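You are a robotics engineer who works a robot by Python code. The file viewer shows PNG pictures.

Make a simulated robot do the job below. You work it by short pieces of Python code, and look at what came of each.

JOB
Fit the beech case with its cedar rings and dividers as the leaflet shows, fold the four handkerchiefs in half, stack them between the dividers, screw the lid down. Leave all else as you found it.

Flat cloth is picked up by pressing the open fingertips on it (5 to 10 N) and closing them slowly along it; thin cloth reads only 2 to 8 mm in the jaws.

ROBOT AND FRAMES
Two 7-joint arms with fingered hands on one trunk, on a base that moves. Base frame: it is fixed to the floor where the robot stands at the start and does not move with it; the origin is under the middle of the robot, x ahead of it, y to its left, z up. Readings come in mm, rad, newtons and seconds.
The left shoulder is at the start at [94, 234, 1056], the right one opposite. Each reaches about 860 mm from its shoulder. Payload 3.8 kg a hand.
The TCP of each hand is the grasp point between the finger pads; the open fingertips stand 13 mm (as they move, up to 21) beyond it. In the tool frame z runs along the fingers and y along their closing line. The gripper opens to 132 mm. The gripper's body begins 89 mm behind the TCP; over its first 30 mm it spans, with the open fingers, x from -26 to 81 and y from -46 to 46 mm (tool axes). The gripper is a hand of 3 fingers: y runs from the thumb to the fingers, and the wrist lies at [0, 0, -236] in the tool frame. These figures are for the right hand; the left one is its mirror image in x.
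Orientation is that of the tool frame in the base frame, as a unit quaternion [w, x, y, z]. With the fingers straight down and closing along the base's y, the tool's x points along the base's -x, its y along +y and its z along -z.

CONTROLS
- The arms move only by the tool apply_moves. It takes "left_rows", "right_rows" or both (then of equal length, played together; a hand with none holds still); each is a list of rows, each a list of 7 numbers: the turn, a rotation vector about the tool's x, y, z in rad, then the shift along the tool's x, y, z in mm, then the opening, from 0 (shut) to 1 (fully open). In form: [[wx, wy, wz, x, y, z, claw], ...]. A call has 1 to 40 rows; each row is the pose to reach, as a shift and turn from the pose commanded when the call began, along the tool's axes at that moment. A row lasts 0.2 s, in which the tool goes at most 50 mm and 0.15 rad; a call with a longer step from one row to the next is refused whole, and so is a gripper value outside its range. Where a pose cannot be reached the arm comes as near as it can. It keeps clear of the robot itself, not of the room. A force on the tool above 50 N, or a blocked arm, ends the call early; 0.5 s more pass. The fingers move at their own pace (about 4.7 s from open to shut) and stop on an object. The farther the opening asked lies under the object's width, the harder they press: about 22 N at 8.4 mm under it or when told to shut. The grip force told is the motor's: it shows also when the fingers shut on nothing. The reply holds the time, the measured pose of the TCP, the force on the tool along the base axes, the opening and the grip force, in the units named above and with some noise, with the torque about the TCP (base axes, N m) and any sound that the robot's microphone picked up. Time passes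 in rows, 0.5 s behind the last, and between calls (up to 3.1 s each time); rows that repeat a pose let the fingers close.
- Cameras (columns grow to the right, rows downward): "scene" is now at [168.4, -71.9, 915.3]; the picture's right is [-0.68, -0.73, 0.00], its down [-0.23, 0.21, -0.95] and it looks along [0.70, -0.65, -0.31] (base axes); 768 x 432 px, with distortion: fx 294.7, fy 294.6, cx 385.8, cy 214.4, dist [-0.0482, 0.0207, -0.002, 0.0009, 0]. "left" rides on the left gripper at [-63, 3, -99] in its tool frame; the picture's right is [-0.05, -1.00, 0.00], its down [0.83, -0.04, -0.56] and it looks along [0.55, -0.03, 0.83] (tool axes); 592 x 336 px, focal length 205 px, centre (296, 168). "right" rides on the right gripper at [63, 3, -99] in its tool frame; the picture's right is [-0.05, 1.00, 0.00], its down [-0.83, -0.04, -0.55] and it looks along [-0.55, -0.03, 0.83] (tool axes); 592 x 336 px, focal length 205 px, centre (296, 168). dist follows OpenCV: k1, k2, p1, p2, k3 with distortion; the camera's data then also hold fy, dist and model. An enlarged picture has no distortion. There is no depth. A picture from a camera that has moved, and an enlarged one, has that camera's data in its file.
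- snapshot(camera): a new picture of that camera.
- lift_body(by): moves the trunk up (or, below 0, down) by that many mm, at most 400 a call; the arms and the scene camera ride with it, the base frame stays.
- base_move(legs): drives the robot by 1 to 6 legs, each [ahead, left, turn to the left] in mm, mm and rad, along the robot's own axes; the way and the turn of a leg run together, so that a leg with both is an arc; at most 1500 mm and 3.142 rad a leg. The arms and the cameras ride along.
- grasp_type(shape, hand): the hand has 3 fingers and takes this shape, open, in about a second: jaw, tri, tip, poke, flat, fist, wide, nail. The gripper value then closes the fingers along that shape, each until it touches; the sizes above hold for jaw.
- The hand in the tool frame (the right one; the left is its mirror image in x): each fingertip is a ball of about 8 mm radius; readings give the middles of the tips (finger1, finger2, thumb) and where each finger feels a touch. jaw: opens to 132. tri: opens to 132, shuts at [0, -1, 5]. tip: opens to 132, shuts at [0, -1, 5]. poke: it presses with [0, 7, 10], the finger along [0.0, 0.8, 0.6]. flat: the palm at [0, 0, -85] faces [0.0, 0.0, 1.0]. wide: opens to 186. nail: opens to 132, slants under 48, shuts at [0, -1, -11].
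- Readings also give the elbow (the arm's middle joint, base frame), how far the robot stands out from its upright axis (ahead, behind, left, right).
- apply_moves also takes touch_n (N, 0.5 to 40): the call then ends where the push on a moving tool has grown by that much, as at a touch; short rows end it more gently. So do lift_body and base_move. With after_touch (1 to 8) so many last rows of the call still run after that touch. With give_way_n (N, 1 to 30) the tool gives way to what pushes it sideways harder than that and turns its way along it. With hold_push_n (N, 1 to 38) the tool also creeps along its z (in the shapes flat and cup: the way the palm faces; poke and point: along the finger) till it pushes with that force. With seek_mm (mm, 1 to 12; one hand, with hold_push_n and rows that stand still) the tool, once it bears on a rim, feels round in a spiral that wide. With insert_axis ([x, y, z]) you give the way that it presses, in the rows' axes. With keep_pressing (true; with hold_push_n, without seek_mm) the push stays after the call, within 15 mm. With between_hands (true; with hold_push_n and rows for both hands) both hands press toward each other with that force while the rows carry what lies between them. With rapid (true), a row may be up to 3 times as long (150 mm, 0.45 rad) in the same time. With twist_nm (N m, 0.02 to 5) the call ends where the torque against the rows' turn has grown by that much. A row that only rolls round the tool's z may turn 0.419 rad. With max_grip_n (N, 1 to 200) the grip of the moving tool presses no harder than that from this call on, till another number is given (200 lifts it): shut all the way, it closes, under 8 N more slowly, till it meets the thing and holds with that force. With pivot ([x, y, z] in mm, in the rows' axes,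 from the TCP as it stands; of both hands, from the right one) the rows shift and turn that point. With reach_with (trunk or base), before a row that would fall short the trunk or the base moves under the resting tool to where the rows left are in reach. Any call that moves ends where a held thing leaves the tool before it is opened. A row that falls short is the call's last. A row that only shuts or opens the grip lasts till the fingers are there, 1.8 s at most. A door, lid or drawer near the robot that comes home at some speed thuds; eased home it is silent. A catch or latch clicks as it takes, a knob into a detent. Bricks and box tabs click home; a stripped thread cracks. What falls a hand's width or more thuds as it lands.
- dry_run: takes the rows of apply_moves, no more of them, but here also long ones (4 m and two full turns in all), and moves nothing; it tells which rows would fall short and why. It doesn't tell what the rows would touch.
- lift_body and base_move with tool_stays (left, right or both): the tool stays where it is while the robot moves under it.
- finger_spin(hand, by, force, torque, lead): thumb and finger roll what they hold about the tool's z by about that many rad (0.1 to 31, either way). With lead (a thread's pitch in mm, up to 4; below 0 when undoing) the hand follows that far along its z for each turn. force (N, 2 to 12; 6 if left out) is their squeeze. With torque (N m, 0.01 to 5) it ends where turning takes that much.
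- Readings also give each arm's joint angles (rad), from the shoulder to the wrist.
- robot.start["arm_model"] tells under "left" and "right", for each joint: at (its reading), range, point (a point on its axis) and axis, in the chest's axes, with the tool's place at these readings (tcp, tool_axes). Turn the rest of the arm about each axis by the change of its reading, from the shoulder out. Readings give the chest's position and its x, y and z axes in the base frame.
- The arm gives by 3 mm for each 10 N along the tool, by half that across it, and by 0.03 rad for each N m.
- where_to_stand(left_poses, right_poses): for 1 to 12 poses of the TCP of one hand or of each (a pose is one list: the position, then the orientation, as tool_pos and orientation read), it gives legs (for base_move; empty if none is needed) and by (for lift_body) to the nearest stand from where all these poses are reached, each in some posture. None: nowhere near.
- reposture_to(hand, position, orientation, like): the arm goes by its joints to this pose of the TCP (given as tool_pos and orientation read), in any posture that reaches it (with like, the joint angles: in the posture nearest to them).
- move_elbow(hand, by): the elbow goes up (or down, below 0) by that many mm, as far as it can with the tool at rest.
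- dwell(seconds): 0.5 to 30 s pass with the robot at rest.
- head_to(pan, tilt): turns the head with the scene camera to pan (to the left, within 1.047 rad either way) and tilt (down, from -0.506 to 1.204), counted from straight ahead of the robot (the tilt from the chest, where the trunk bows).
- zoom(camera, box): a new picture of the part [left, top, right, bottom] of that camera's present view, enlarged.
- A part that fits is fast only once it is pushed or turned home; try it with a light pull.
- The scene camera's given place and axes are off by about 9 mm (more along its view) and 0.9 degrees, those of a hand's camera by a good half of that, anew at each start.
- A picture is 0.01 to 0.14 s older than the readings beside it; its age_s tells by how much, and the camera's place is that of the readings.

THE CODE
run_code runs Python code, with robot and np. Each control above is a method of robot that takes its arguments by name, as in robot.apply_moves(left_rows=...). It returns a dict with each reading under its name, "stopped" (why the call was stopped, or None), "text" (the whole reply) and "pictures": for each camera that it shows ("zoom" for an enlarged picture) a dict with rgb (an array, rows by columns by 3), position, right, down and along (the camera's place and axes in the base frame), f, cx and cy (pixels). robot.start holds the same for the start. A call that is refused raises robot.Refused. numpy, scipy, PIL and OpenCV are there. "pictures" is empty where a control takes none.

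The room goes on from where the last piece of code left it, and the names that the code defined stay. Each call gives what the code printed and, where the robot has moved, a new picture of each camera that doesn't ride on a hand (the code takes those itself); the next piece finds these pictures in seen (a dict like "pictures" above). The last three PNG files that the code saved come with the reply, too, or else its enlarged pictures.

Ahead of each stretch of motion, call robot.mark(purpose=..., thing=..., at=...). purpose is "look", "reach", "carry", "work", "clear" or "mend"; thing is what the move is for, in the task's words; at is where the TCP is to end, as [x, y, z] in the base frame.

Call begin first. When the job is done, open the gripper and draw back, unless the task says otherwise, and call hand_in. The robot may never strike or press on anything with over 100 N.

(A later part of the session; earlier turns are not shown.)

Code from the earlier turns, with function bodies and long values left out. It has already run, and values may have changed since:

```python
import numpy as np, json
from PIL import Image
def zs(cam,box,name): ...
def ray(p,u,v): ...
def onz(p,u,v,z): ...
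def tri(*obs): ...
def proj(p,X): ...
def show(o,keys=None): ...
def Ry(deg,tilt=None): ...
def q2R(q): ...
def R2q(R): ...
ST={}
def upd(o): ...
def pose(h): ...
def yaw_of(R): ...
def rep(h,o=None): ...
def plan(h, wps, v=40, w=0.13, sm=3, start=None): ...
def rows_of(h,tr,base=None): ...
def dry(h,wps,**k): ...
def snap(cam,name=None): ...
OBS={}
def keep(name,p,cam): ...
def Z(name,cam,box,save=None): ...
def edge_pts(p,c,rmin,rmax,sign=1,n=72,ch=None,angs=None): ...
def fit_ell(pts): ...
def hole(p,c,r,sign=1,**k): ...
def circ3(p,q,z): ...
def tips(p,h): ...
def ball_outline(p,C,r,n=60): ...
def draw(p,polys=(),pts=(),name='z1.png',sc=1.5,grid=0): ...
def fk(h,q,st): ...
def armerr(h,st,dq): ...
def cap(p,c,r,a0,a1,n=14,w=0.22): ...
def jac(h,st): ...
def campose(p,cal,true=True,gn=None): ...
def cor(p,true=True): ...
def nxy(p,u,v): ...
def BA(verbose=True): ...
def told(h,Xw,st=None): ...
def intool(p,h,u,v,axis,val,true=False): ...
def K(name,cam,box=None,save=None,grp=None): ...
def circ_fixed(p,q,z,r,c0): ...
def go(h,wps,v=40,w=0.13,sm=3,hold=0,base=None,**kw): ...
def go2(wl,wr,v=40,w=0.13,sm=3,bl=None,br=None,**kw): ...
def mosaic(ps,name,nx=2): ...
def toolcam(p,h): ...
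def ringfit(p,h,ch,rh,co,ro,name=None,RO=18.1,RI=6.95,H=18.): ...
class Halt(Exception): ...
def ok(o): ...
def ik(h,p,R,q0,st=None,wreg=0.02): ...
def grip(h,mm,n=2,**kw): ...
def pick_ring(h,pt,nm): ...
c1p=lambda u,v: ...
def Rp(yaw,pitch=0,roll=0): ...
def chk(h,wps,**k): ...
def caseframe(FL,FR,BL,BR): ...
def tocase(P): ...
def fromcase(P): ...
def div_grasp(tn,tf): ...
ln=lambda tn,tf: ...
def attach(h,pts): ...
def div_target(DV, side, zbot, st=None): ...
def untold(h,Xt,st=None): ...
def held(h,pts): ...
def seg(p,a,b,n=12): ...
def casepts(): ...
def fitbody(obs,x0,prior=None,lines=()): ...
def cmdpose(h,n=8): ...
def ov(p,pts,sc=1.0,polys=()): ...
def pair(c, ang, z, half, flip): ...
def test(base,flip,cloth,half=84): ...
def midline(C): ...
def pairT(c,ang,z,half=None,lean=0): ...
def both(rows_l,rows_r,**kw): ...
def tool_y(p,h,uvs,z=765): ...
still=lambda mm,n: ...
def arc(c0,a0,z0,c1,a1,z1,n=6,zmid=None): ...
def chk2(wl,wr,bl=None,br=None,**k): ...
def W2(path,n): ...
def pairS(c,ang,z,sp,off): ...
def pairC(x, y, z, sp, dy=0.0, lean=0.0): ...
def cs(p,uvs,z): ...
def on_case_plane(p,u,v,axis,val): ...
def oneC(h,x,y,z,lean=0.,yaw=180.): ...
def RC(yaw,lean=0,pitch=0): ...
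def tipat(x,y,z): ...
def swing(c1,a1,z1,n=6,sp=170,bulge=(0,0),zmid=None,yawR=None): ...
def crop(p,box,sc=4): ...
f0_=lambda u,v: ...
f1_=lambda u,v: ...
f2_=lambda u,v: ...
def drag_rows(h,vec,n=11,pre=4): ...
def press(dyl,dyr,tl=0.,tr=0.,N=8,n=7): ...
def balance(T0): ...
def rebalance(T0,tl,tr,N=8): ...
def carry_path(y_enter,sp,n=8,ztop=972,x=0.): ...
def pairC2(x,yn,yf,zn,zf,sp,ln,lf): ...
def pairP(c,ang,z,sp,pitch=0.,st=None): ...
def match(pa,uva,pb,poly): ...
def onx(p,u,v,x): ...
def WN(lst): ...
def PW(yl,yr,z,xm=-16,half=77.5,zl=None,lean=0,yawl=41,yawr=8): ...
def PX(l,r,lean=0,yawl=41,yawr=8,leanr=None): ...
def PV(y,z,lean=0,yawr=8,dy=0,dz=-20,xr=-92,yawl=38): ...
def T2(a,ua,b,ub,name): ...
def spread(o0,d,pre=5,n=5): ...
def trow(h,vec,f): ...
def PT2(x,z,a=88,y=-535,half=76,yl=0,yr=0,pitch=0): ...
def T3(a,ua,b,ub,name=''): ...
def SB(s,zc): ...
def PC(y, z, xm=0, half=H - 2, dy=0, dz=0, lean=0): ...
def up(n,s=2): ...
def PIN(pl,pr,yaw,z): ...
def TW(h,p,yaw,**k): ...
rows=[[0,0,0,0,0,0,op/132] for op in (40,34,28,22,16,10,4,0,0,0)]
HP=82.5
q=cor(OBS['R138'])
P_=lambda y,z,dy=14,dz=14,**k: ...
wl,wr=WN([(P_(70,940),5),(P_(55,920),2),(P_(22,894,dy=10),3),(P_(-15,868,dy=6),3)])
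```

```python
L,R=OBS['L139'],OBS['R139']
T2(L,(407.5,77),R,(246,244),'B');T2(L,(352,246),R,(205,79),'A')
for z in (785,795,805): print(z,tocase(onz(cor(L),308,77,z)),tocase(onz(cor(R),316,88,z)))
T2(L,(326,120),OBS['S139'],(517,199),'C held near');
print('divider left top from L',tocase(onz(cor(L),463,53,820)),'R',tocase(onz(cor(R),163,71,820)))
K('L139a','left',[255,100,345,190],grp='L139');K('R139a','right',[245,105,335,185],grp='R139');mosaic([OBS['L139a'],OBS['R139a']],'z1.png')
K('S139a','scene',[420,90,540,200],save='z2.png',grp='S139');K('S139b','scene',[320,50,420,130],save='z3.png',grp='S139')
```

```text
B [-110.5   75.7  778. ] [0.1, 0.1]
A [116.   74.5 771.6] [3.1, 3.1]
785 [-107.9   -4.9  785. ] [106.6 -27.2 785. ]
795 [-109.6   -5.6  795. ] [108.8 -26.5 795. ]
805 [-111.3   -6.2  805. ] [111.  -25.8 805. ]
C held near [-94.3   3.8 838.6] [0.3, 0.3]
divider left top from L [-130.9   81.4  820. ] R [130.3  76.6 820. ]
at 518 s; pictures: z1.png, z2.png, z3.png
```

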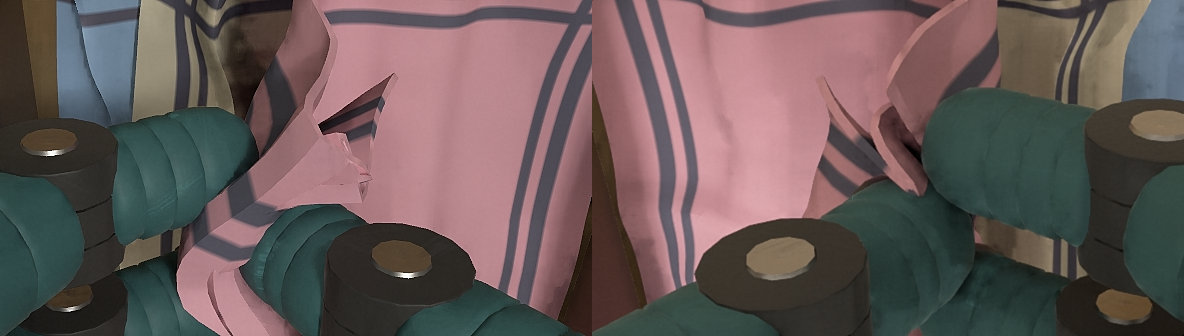

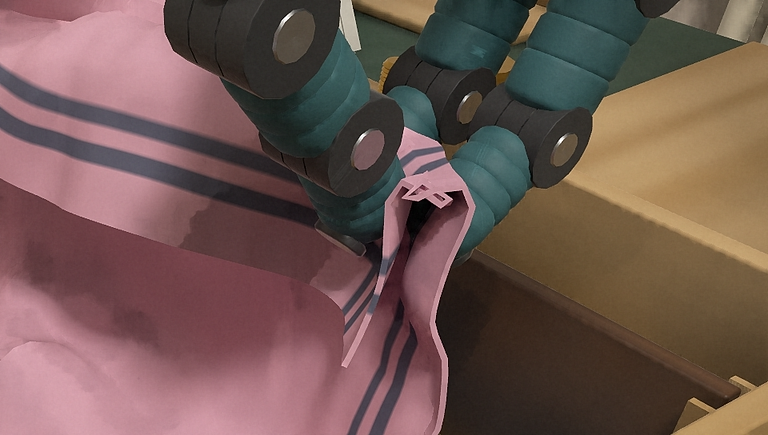

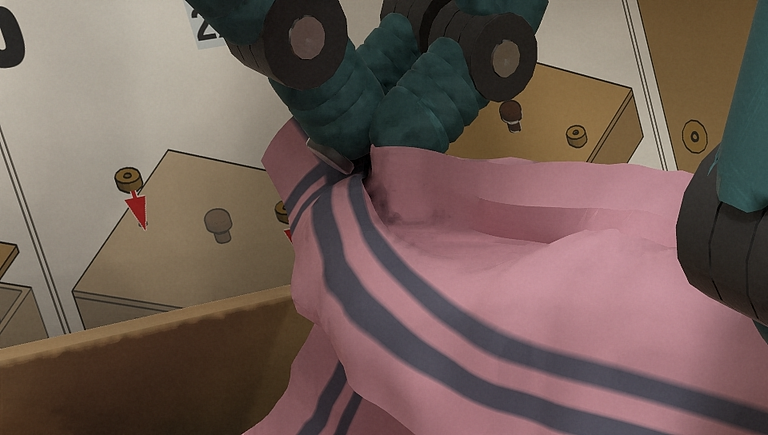

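```python
robot.mark(purpose='work',thing='pink handkerchief',at=[float(v) for v in fromcase([-78,40,824])])
P_=lambda y,z,dy=0,dz=10,xm=5,**k: PC(y,z,xm=xm,half=HP,dy=dy,dz=dz,**k)
wl,wr=WN([(P_(-33,841,dy=4,dz=14),3),(P_(0,830,dy=3,lean=-8),3),(P_(41,825,dy=3,dz=6,lean=-22),4)])
chk2(wl,wr);o=ok(go2(wl,wr,sm=2))
K('L140','left');K('R140','right');K('S140','scene',[290,100,540,280]);draw(OBS['L140'],name='z1.png',sc=2,grid=50);draw(OBS['R140'],name='z2.png',sc=2,grid=50);Image.fromarray(OBS['S140']['rgb']).save('z3.png')
```

```text
left t 520.7 p [ 573.3 -782.2  823.6] yaw 175.2 z [0.023, 0.376, -0.926] open 6.6 grip 21.8 F [0.7, -0.4, -0.3] T [0.05, 0.08, 0.05] stop None
right t 520.7 p [ 732.9 -794.2  826.1] yaw 175.0 z [0.032, 0.376, -0.926] open 2.8 grip 21.5 F [-0.6, -0.3, -0.3] T [0.07, -0.1, -0.03] stop None
at 521 s; pictures: scene, z1.png, z2.png, z3.png
```

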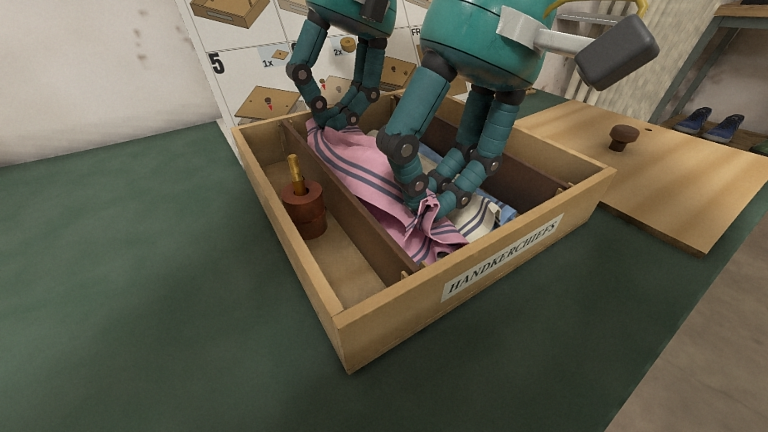

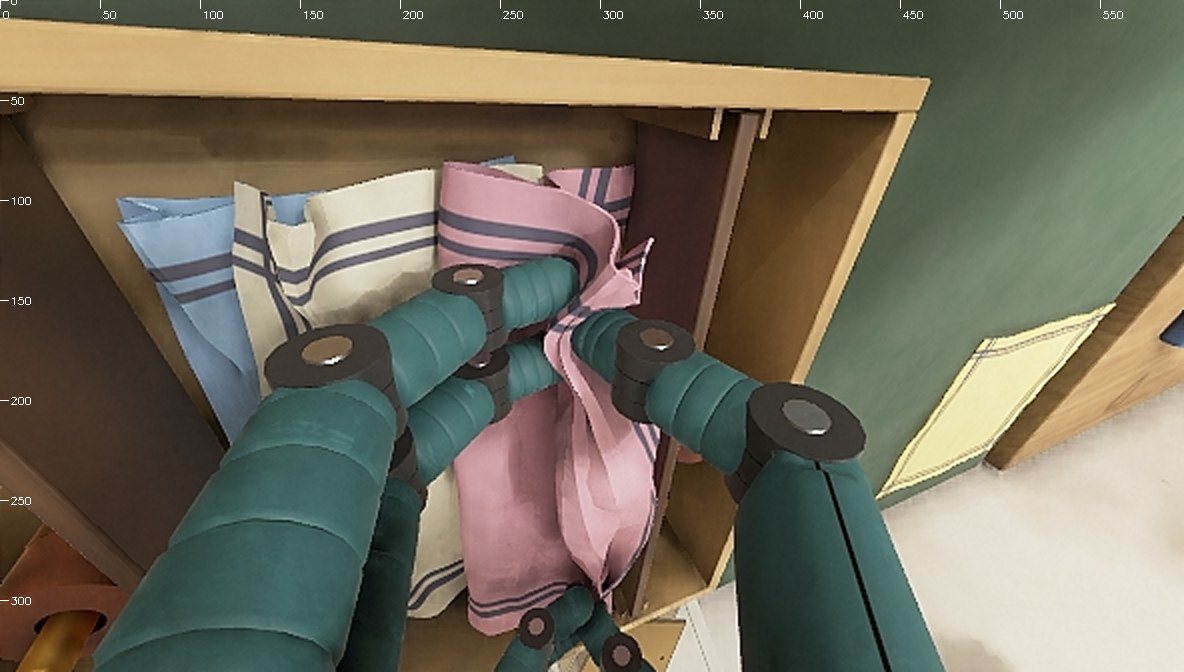

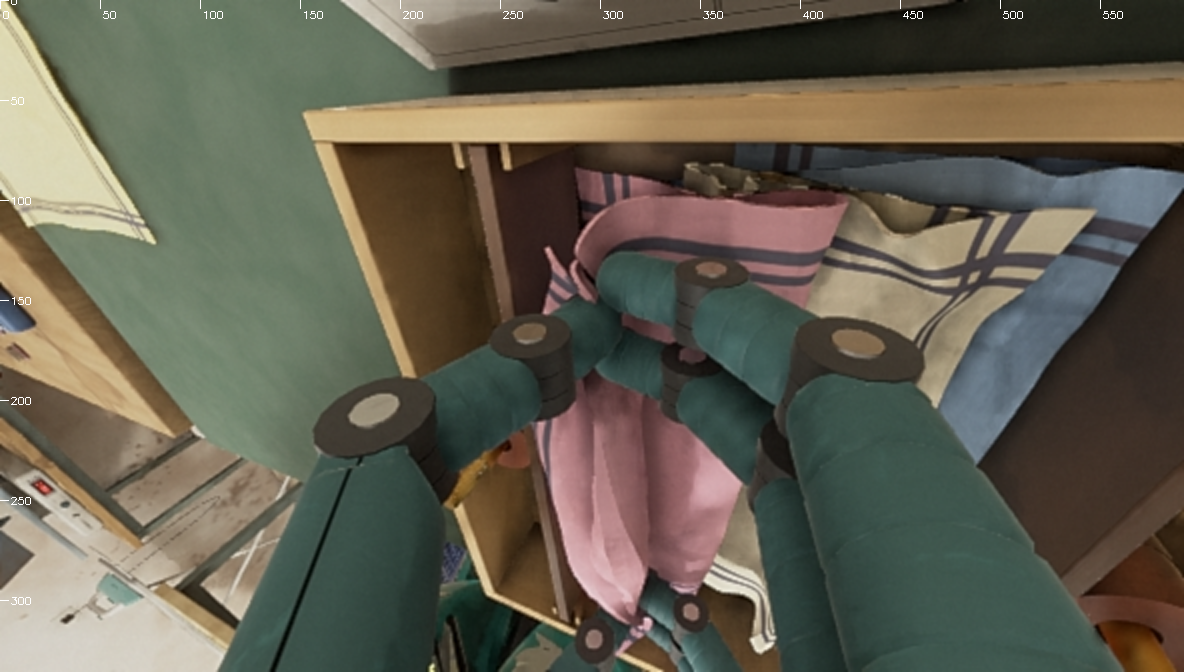

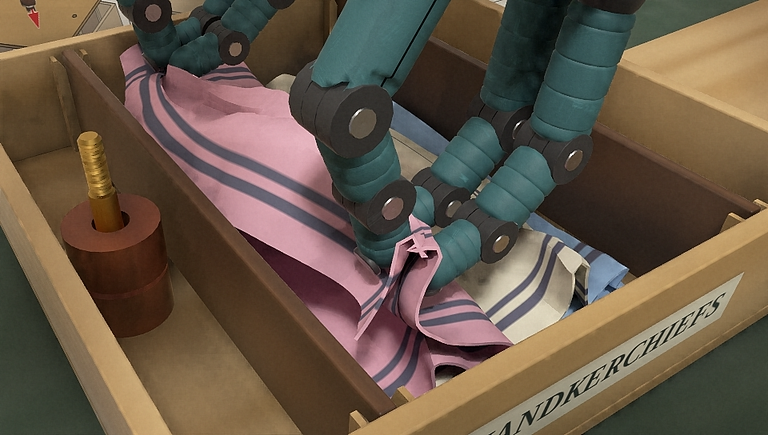

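```python
L,R,S=OBS['L140'],OBS['R140'],OBS['S140']
T2(L,(221,81),S,(514,343),'near crease');T2(R,(424,98),L,(240,317),'far crease');T2(L,(326,119),S,(358,338),'C');T2(R,(273,124),S,(120,53),'D')
print(tocase(onz(cor(L),317,82,776)),tocase(onz(cor(R),288,84,772)))
K('S140a','scene',[390,180,490,280],save='z2.png',grp='S140');K('L140a','left',[200,65,340,165],save='z1.png',grp='L140')
```

```text
near crease [-114.9   11.7  791.1] [1.1, 1.1]
far crease [117.4  -8.5 803.4] [3.7, 3.7]
C [-97.1  65.7 809.1] [0.2, 0.2]
D [106.2  59.6 822.9] [2.2, 2.2]
[-110.9   75.2  776. ] [115.4  70.8 772. ]
at 521 s; pictures: z2.png, z1.png
```

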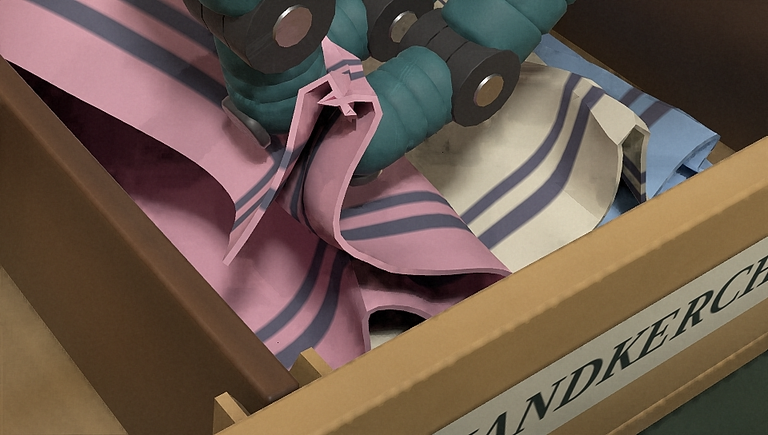

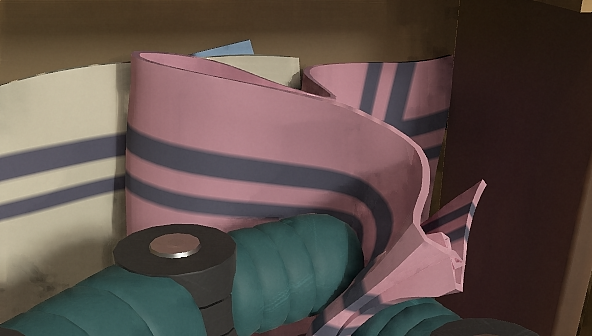

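```python
robot.mark(purpose='mend',thing='pink handkerchief',at=[float(v) for v in fromcase([-78,-32,846])])
wl,wr=WN([(P_(5,850,dy=3,dz=10,lean=-8),3),(P_(-32,853,dy=2,dz=12,lean=8),4)])
chk2(wl,wr);o=ok(go2(wl,wr,sm=2))
K('L141','left');K('R141','right');K('S141','scene',[290,100,540,280]);draw(OBS['L141'],name='z1.png',sc=2,grid=50);draw(OBS['R141'],name='z2.png',sc=2,grid=50);Image.fromarray(OBS['S141']['rgb']).save('z3.png')
```

```text
left t 523.1 p [ 568.9 -853.8  848.8] yaw 174.9 z [-0.006, -0.141, -0.99] open 6.6 grip 22.1 F [0.5, -0.2, -0.3] T [0.0, 0.08, 0.01] stop None
right t 523.1 p [ 728.1 -867.8  857. ] yaw 175.7 z [-0.009, -0.145, -0.989] open 2.8 grip 22.0 F [-0.3, 0.0, -0.4] T [-0.01, -0.05, 0.01] stop None
at 523 s; pictures: scene, z1.png, z2.png, z3.png
```

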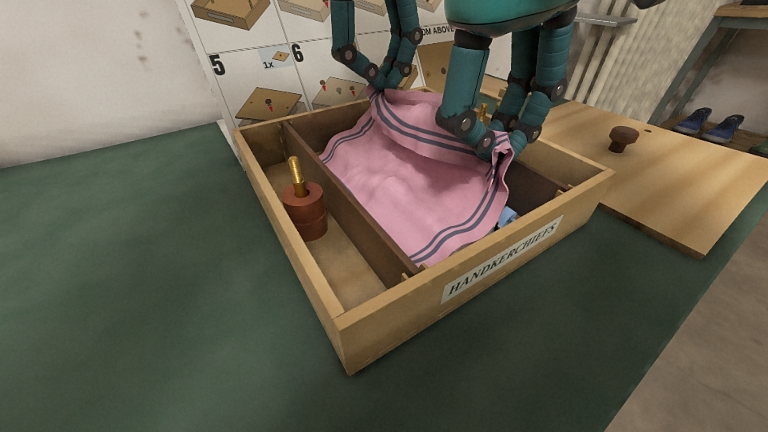

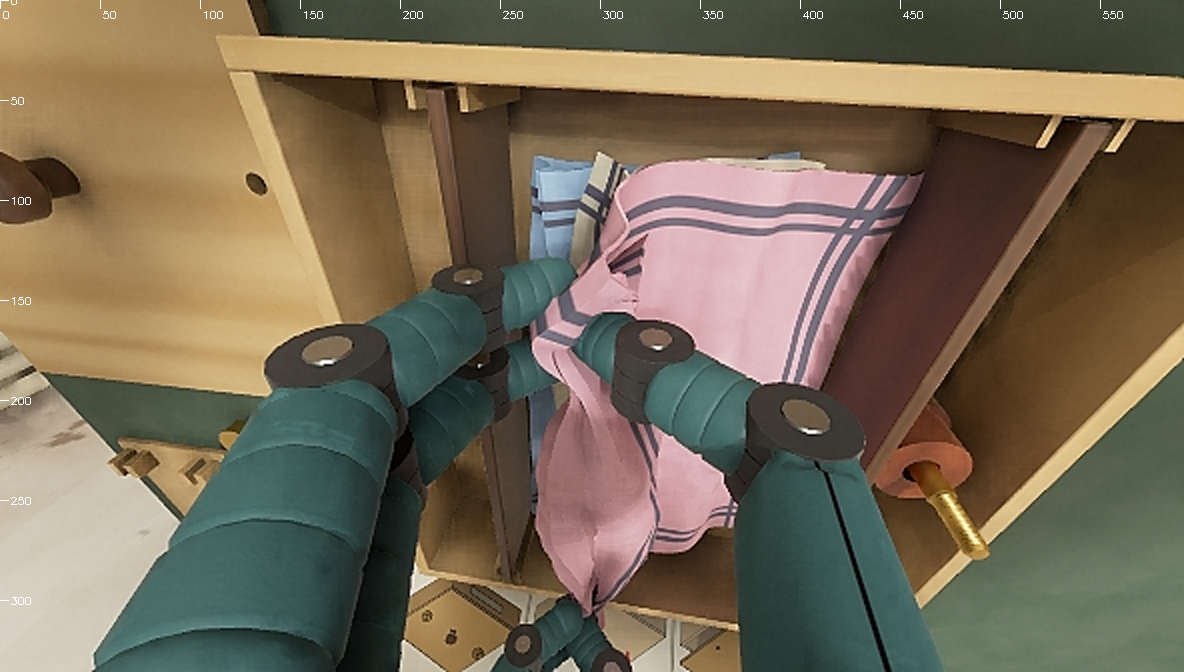

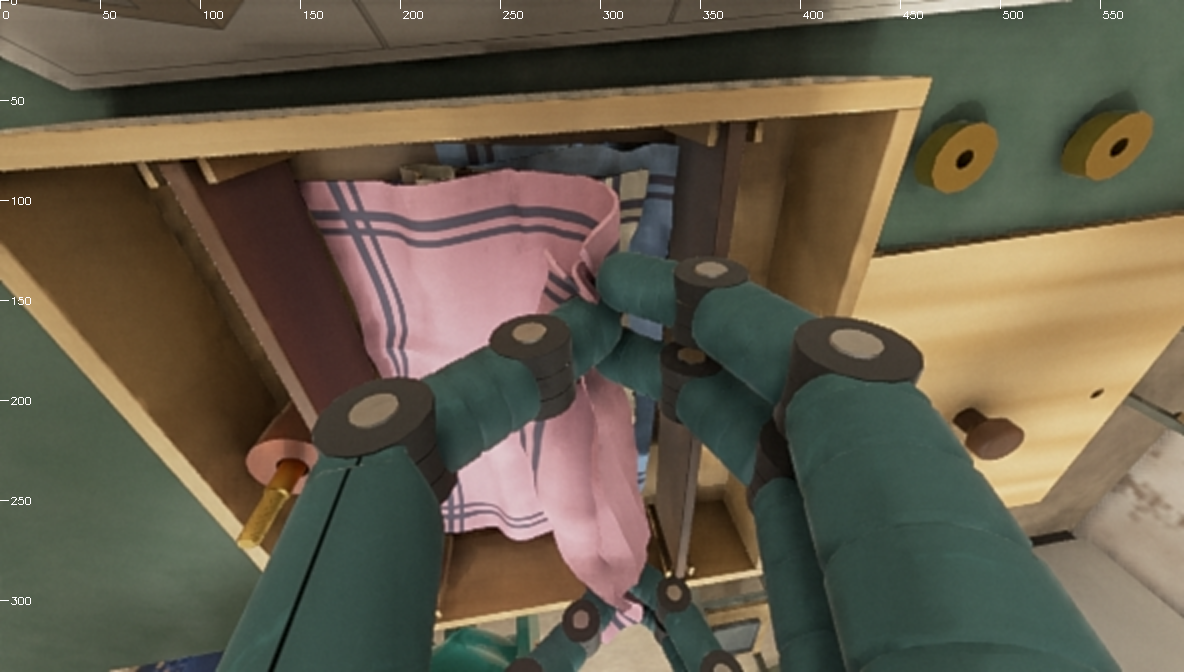

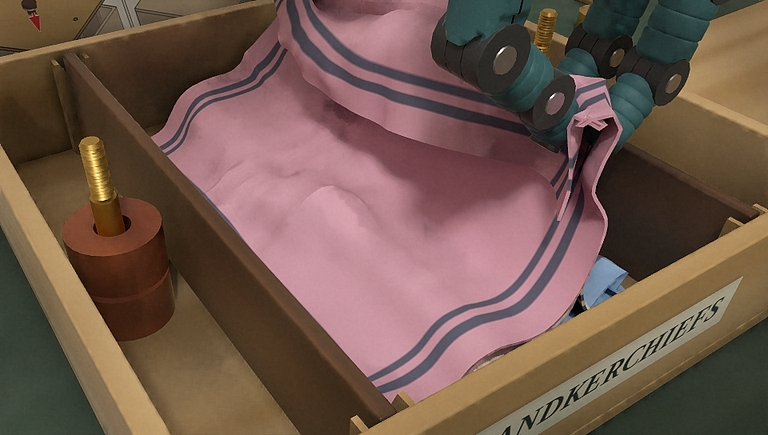

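```python
robot.mark(purpose='work',thing='pink handkerchief',at=[float(v) for v in fromcase([-78,24,818])])
wl,wr=WN([(P_(-27,838,dy=2,dz=10,lean=6),2),(P_(0,825,dy=5,dz=8,lean=2),3),(P_(26,820,dy=8,dz=5,lean=-3),3)])
chk2(wl,wr);o=ok(go2(wl,wr,sm=2))
K('L142','left');K('R142','right');K('S142','scene',[290,100,540,280]);draw(OBS['L142'],name='z1.png',sc=2,grid=50);draw(OBS['R142'],name='z2.png',sc=2,grid=50);Image.fromarray(OBS['S142']['rgb']).save('z3.png')
```

```text
left t 525.5 p [ 572.1 -799.3  818.5] yaw 175.4 z [0.002, 0.052, -0.999] open 6.6 grip 21.7 F [0.5, -0.4, -0.5] T [0.03, 0.06, 0.01] stop None
right t 525.5 p [ 732.1 -807.2  820.7] yaw 175.0 z [0.002, 0.05, -0.999] open 2.8 grip 22.1 F [-0.3, -0.1, -0.2] T [0.03, -0.05, -0.01] stop None
at 525 s; pictures: scene, z1.png, z2.png, z3.png
```

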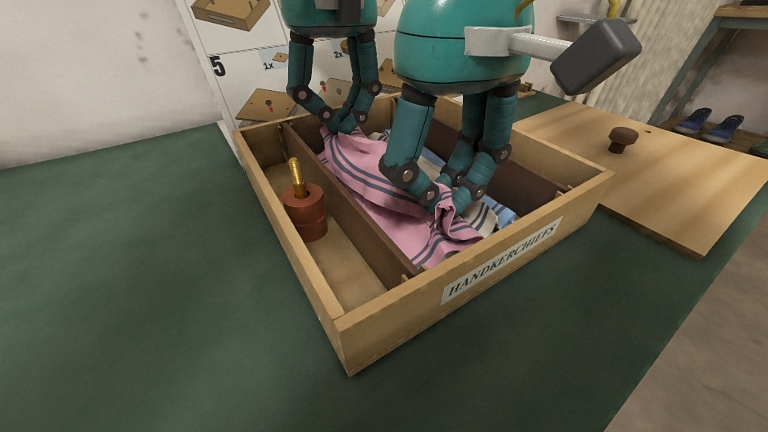

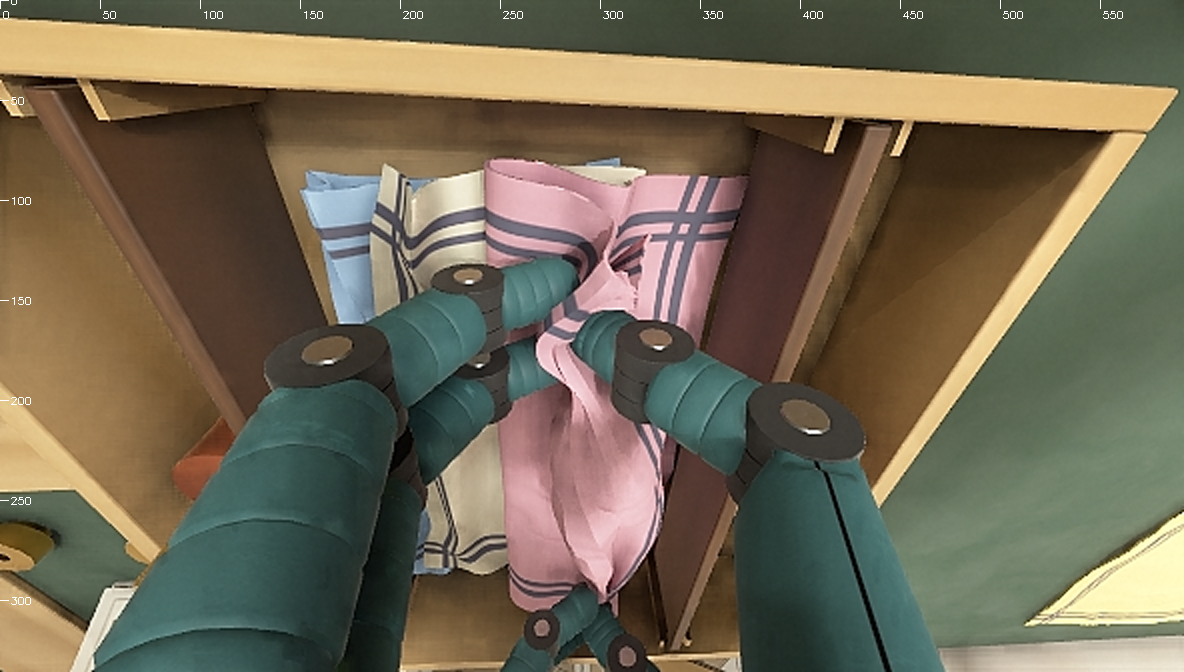

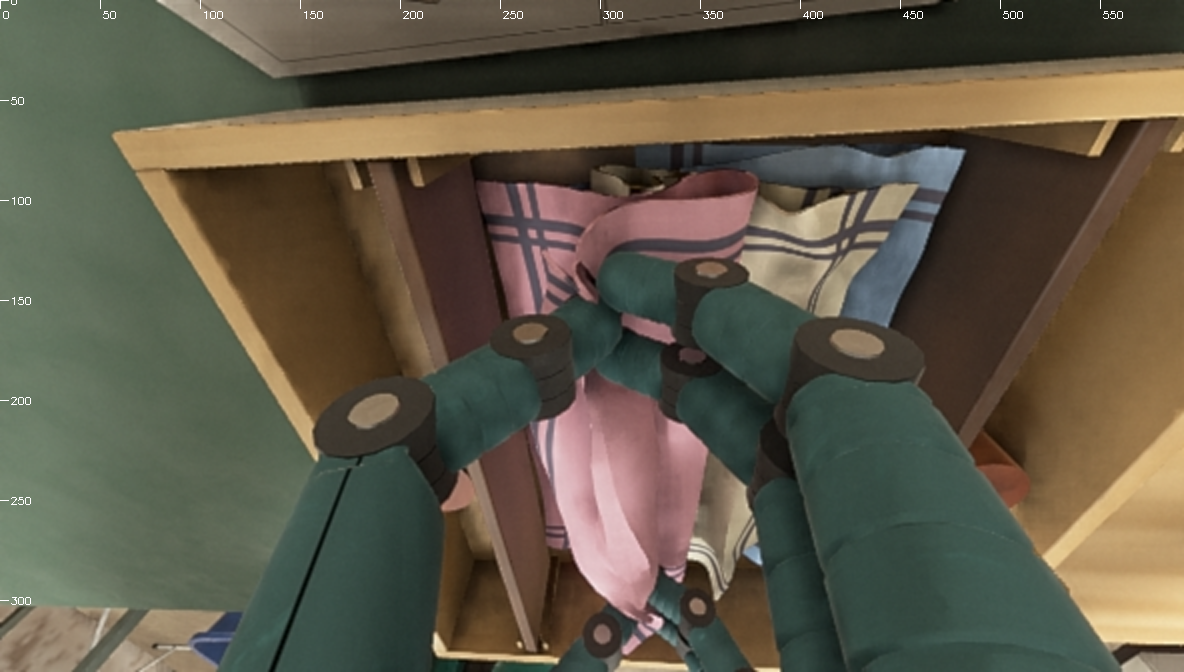

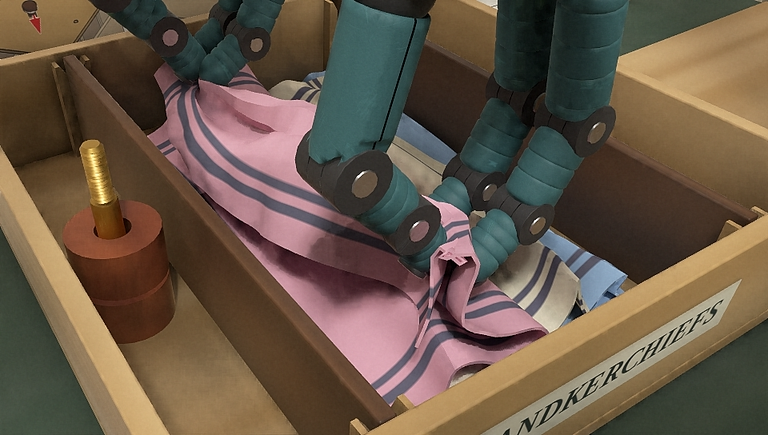

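```python
robot.mark(purpose='work',thing='pink handkerchief',at=[float(v) for v in fromcase([-78,22,805])])
wl,wr=WN([(P_(26,807,dy=8,dz=4,lean=-3),3)])
o=ok(go2(wl,wr,sm=2))
K('L143','left');K('R143','right');K('S143','scene',[290,100,540,280])
robot.mark(purpose='clear',thing='pink handkerchief',at=[float(v) for v in fromcase([-78,18,808])])
wl,wr=WN([(P_(22,809,dy=8,dz=4,lean=-6),6)])
for w in wl+wr: w['o']=30
o=ok(go2(wl,wr,sm=1))
K('L144','left');K('R144','right');K('S144','scene',[290,100,540,280])
mosaic([OBS['L143'],OBS['R143'],OBS['L144'],OBS['R144']],'z1.png');mosaic([OBS['S143'],OBS['S144']],'z2.png')
```

```text
left t 526.7 p [ 572.5 -799.5  807.1] yaw 175.4 z [0.002, 0.05, -0.999] open 6.6 grip 22.2 F [0.7, -0.3, -0.4] T [0.02, 0.1, 0.02] stop None
right t 526.7 p [ 732.3 -806.1  807.4] yaw 175.1 z [0.007, 0.06, -0.998] open 2.8 grip 22.1 F [-0.5, -0.1, -0.1] T [0.02, -0.07, 0.01] stop None
left t 528.3 p [ 572.4 -803.6  807.8] yaw 174.9 z [0.007, 0.104, -0.995] open 29.7 grip 0.1 F [0.3, -0.4, -0.3] T [0.04, 0.06, 0.01] stop None
right t 528.3 p [ 731.7 -811.   808.3] yaw 175.3 z [0.014, 0.097, -0.995] open 30.1 grip 0.0 F [-0.3, -0.1, -0.3] T [0.04, -0.07, 0.0] stop None
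at 528 s; pictures: scene, z1.png, z2.png
```

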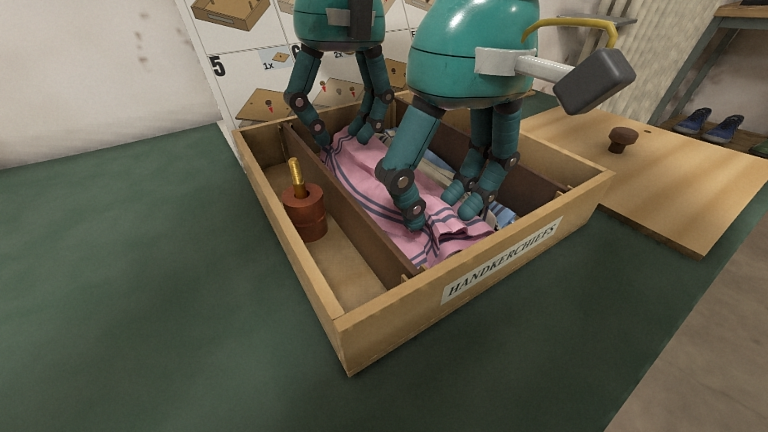

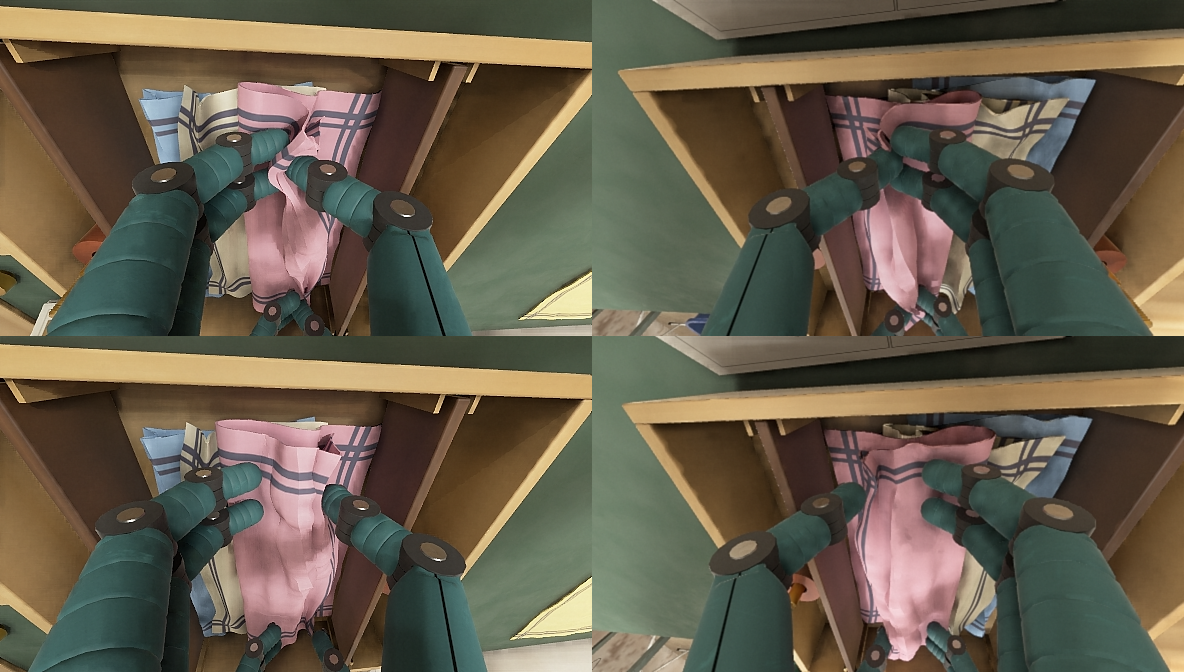

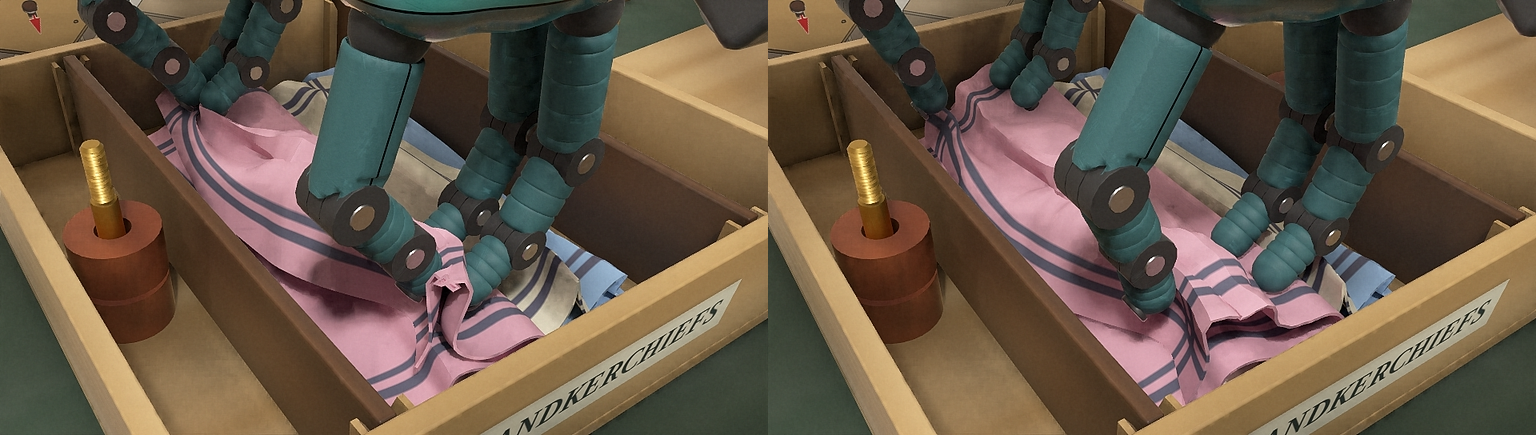

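```python
K('L144a','left',[200,70,400,190],grp='L144');K('R144a','right',[220,70,420,190],grp='R144');K('L144b','left',[220,230,370,336],grp='L144');K('R144b','right',[230,230,380,336],grp='R144')
mosaic([OBS['L144a'],OBS['R144a'],OBS['L144b'],OBS['R144b']],'z1.png')
K('S144a','scene',[390,190,510,280],save='z2.png',grp='S144');K('S144b','scene',[300,115,400,190],save='z3.png',grp='S144')
```

```text
at 528 s; pictures: z1.png, z2.png, z3.png
```

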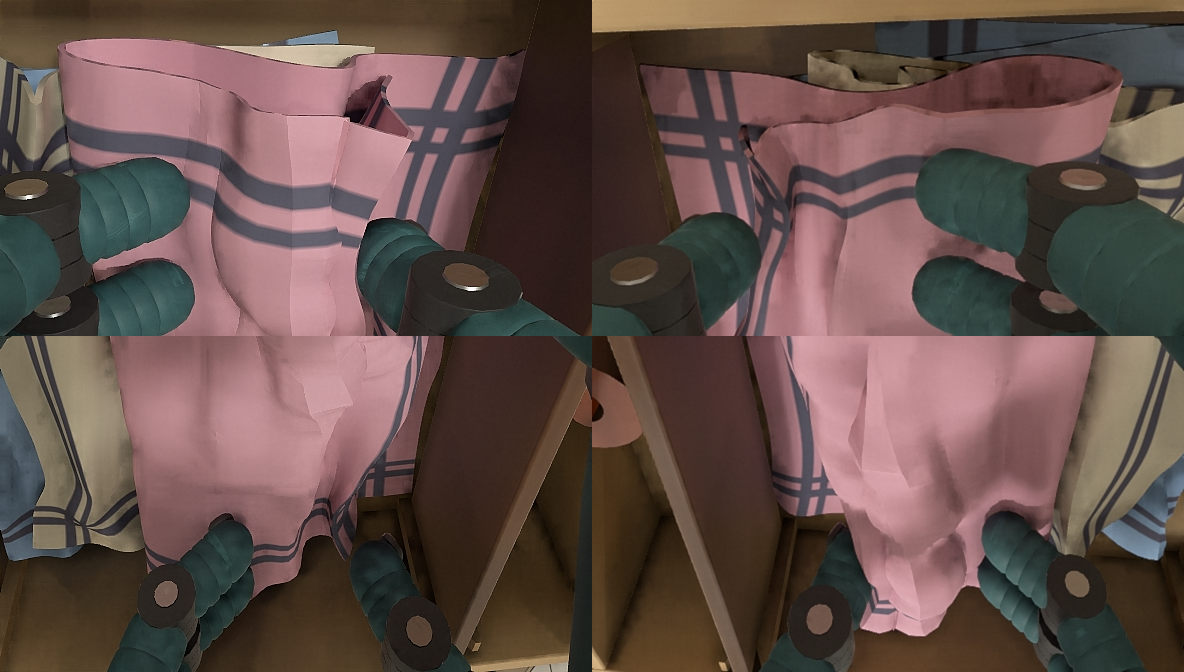

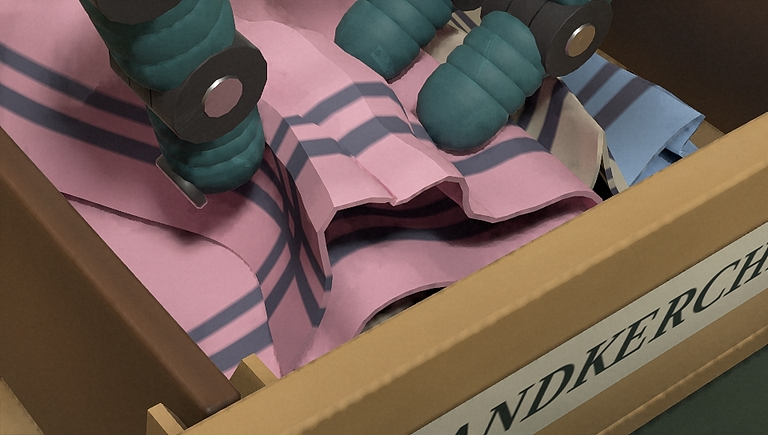

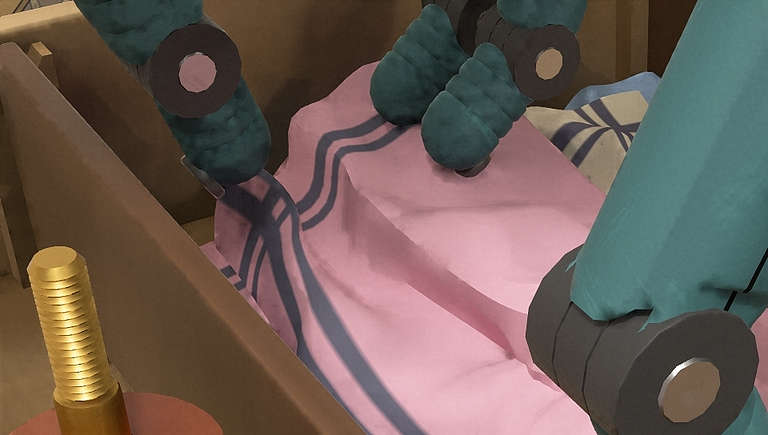

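```python
a,s=OBS['L144a'],OBS['S144a']
T2(a,(389,76),s,(279,376),'C');T2(a,(413,137),s,(333,210),'bend');T2(a,(384,100),s,(330,283),'mid wall');T2(a,(60,48),s,(600,201),'near crease');T2(a,(347,119),s,(393,200),'valley');T2(a,(250,108),s,(465,183),'hump');T2(a,(352,62),s,(368,322),'lower hump')
print('B',tocase(onz(cor(a),524,52,776)))
r,s=OBS['R144a'],OBS['S144b']
T2(r,(745-592,127),s,(216,250),'D');T2(r,(640-592,65),s,(200,247),'A?');T2(r,(768-592,128),s,(290,128),'far bend');T2(r,(1122-592,75),OBS['L144b'],(150,585-336),'far crease')
print('A',tocase(onz(cor(r),640-592,65,772)))
print(tocase(untold('left',pose('left')[0])),tocase(untold('right',pose('right')[0])))
```

```text
C [-105.8   46.   776. ] [0.1, 0.1]
bend [-105.9   40.2  813. ] [0.2, 0.2]
mid wall [-107.1   39.3  796.9] [0.2, 0.2]
near crease [-113.7  -18.8  790.2] [0.0, 0.0]
valley [-108.1   29.4  811.2] [0.0, 0.0]
hump [-108.8   13.8  807.6] [0.2, 0.2]
lower hump [-112.1   34.3  789.1] [0.3, 0.3]
B [-111.4   75.4  776. ]
D [103.4  49.  776.7] [2.5, 2.5]
A? [114.   60.  777.6] [8.4, 8.4]
far bend [108.5  32.9 799.2] [3.6, 3.6]
far crease [117.1 -24.2 795.3] [2.4, 2.4]
A [115.9  70.6 772. ]
[-77.2  17.7 806.4] [ 87.3  25.8 810.2]
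at 528 s; pictures: none, as the robot has not moved
```

```python
def HC(h,x,y,z,lean=0,yaw=180,**k): return dict(p=told(h,fromcase([x,y,z])),R=RC(yaw,lean),**k)
robot.mark(purpose='mend',thing='pink handkerchief',at=[float(v) for v in fromcase([-80,37,807])])
wl=[HC('left',-79,22,819,-6,n=2,o=26),HC('left',-80,37,818,-6,n=2,o=20),HC('left',-80,37,806,-6,n=2,o=20)]
wr=[HC('right',87,28,815,-6,n=2,o=26),HC('right',87,36,814,-6,n=2,o=22),HC('right',87,36,805,-6,n=2,o=22)]
o=ok(go2(wl,wr,sm=1))
K('L145','left');K('R145','right');K('S145','scene',[290,100,540,280])
rows=[[0,0,0,0,0,0,op/132] for op in (15,10,5,0,0,0)]
o=both(rows,rows);print(ST['left_fingertips'],ST['right_fingertips'])
K('L146','left');K('R146','right');K('S146','scene',[290,100,540,280])
mosaic([OBS['L145'],OBS['R145'],OBS['L146'],OBS['R146']],'z1.png');mosaic([OBS['S145'],OBS['S146']],'z2.png')
```

```text
left t 529.4 p [ 570.7 -788.9  820.4] yaw 175.4 z [0.008, 0.104, -0.995] open 17.1 grip 0.0 F [0.4, -0.2, -0.5] T [0.01, 0.07, 0.01] stop stopped in row 4 (left hand): the held thing left the tool; the commanded pose is now the measured one
right t 529.4 p [ 731.8 -803.1  813.7] yaw 175.3 z [0.006, 0.102, -0.995] open 21.3 grip 0.0 F [-0.2, -0.3, -0.2] T [0.06, -0.04, 0.0] stop stopped in row 4 (left hand): the held thing left the tool; the commanded pose is now the measured one
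    {'stopped in row 4 (left hand)': 'the held thing left the tool; the commanded pose is now the measured one'}
Traceback (most recent call last):
  File "code253", line 5, in <module>
    o=ok(go2(wl,wr,sm=1))
  File "code30", line 5, in ok
    if o['stopped'] is not None or bad: raise Halt(str(o['stopped'])+str([(k,o[k]) for k in bad]))
                                        ^^^^^^^^^^^^^^^^^^^^^^^^^^^^^^^^^^^^^^^^^^^^^^^^^^^^^^^^^^
Halt: stopped in row 4 (left hand): the held thing left the tool; the commanded pose is now the measured one[]
at 529 s; pictures: scene
```

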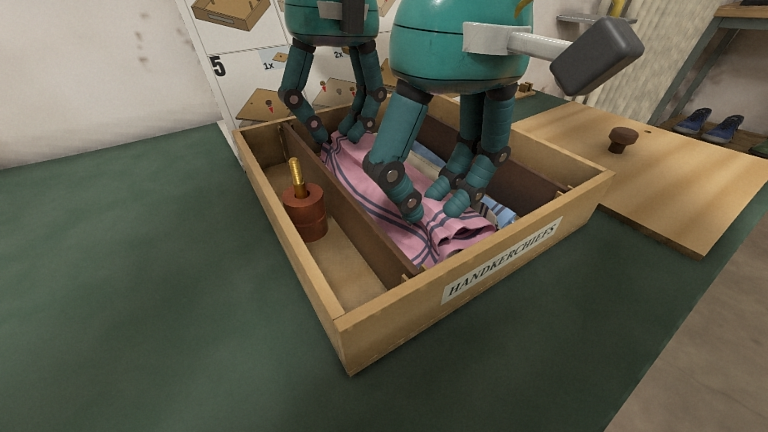

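```python
wl=[HC('left',-80,37,816,-6,n=1,o=20),HC('left',-80,37,806,-6,n=2,o=20)]
wr=[HC('right',87,36,813,-6,n=1,o=22),HC('right',87,36,805,-6,n=2,o=22)]
o=ok(go2(wl,wr,sm=1))
K('L145','left');K('R145','right');K('S145','scene',[290,100,540,280])
K('L145a','left',[200,70,400,190],grp='L145');K('R145a','right',[220,70,420,190],grp='R145')
mosaic([OBS['L145'],OBS['R145'],OBS['L145a'],OBS['R145a']],'z1.png');Image.fromarray(OBS['S145']['rgb']).save('z3.png')
```

```text
left t 530.7 p [ 571.1 -784.1  807.2] yaw 175.4 z [0.008, 0.104, -0.995] open 19.9 grip 0.0 F [0.5, -0.2, -0.2] T [0.01, 0.09, 0.02] stop None
right t 530.7 p [ 732.1 -801.   802.5] yaw 175.3 z [0.004, 0.102, -0.995] open 20.6 grip 0.1 F [-0.5, -0.3, -0.1] T [0.07, -0.1, -0.01] stop None
at 531 s; pictures: scene, z1.png, z3.png
```

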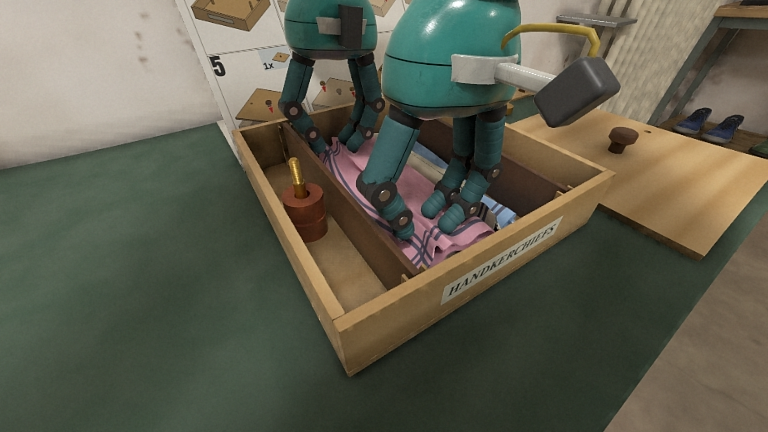

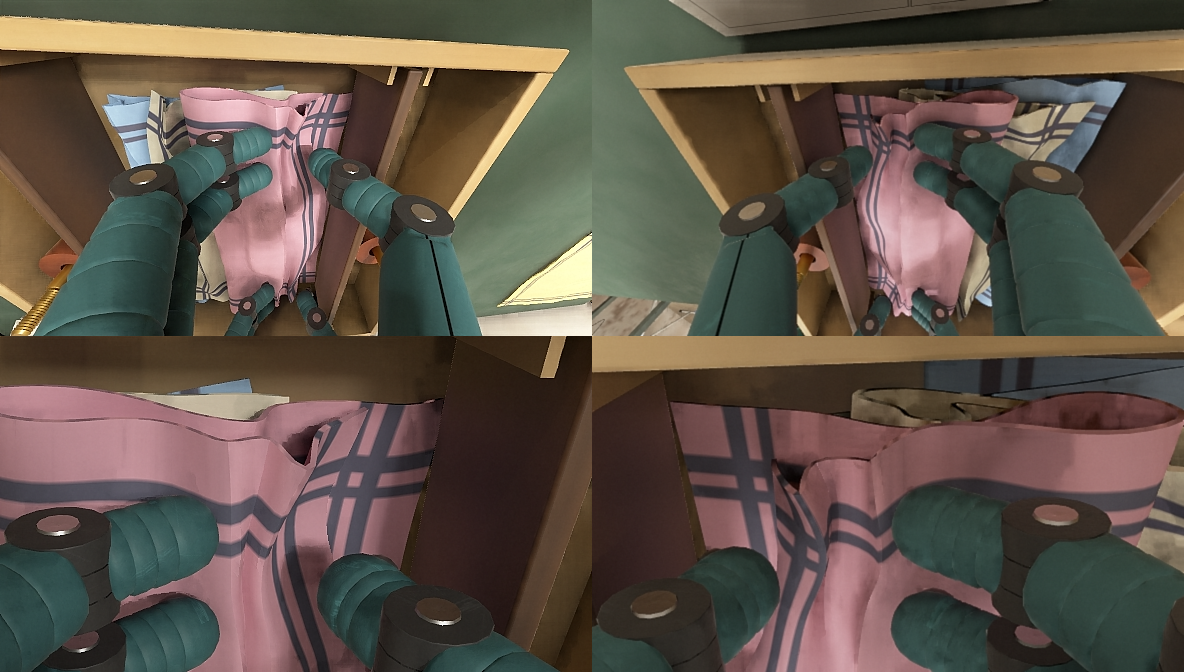

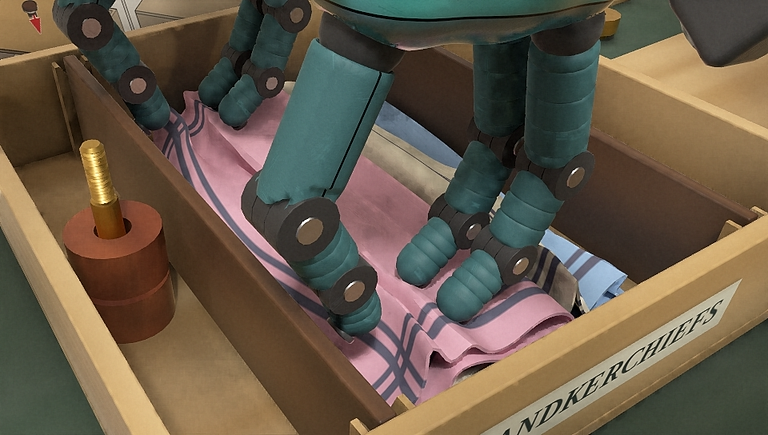

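```python
wl=[HC('left',-80,33,815,-6,n=2,o=26),HC('left',-80,27,815,-6,n=2,o=38),HC('left',-80,27,804,-6,n=2,o=38)]
wr=[HC('right',87,33,814,-6,n=2,o=26),HC('right',87,28,814,-6,n=2,o=36),HC('right',87,28,804,-6,n=2,o=36)]
o=ok(go2(wl,wr,sm=1))
K('L146','left');K('R146','right');K('S146','scene',[290,100,540,280])
K('L146a','left',[200,70,400,190],grp='L146');K('R146a','right',[220,70,420,190],grp='R146')
mosaic([OBS['L146'],OBS['R146'],OBS['L146a'],OBS['R146a']],'z1.png');Image.fromarray(OBS['S146']['rgb']).save('z3.png')
```

```text
left t 533.1 p [ 570.3 -794.6  805.6] yaw 174.9 z [0.009, 0.106, -0.994] open 38.1 grip 0.0 F [0.6, -0.4, -0.2] T [0.04, 0.09, 0.02] stop None
right t 533.1 p [ 732.1 -808.7  801.9] yaw 175.3 z [0.01, 0.109, -0.994] open 33.9 grip 0.1 F [-0.6, -0.3, -0.4] T [0.07, -0.12, 0.0] stop None
at 533 s; pictures: scene, z1.png, z3.png
```

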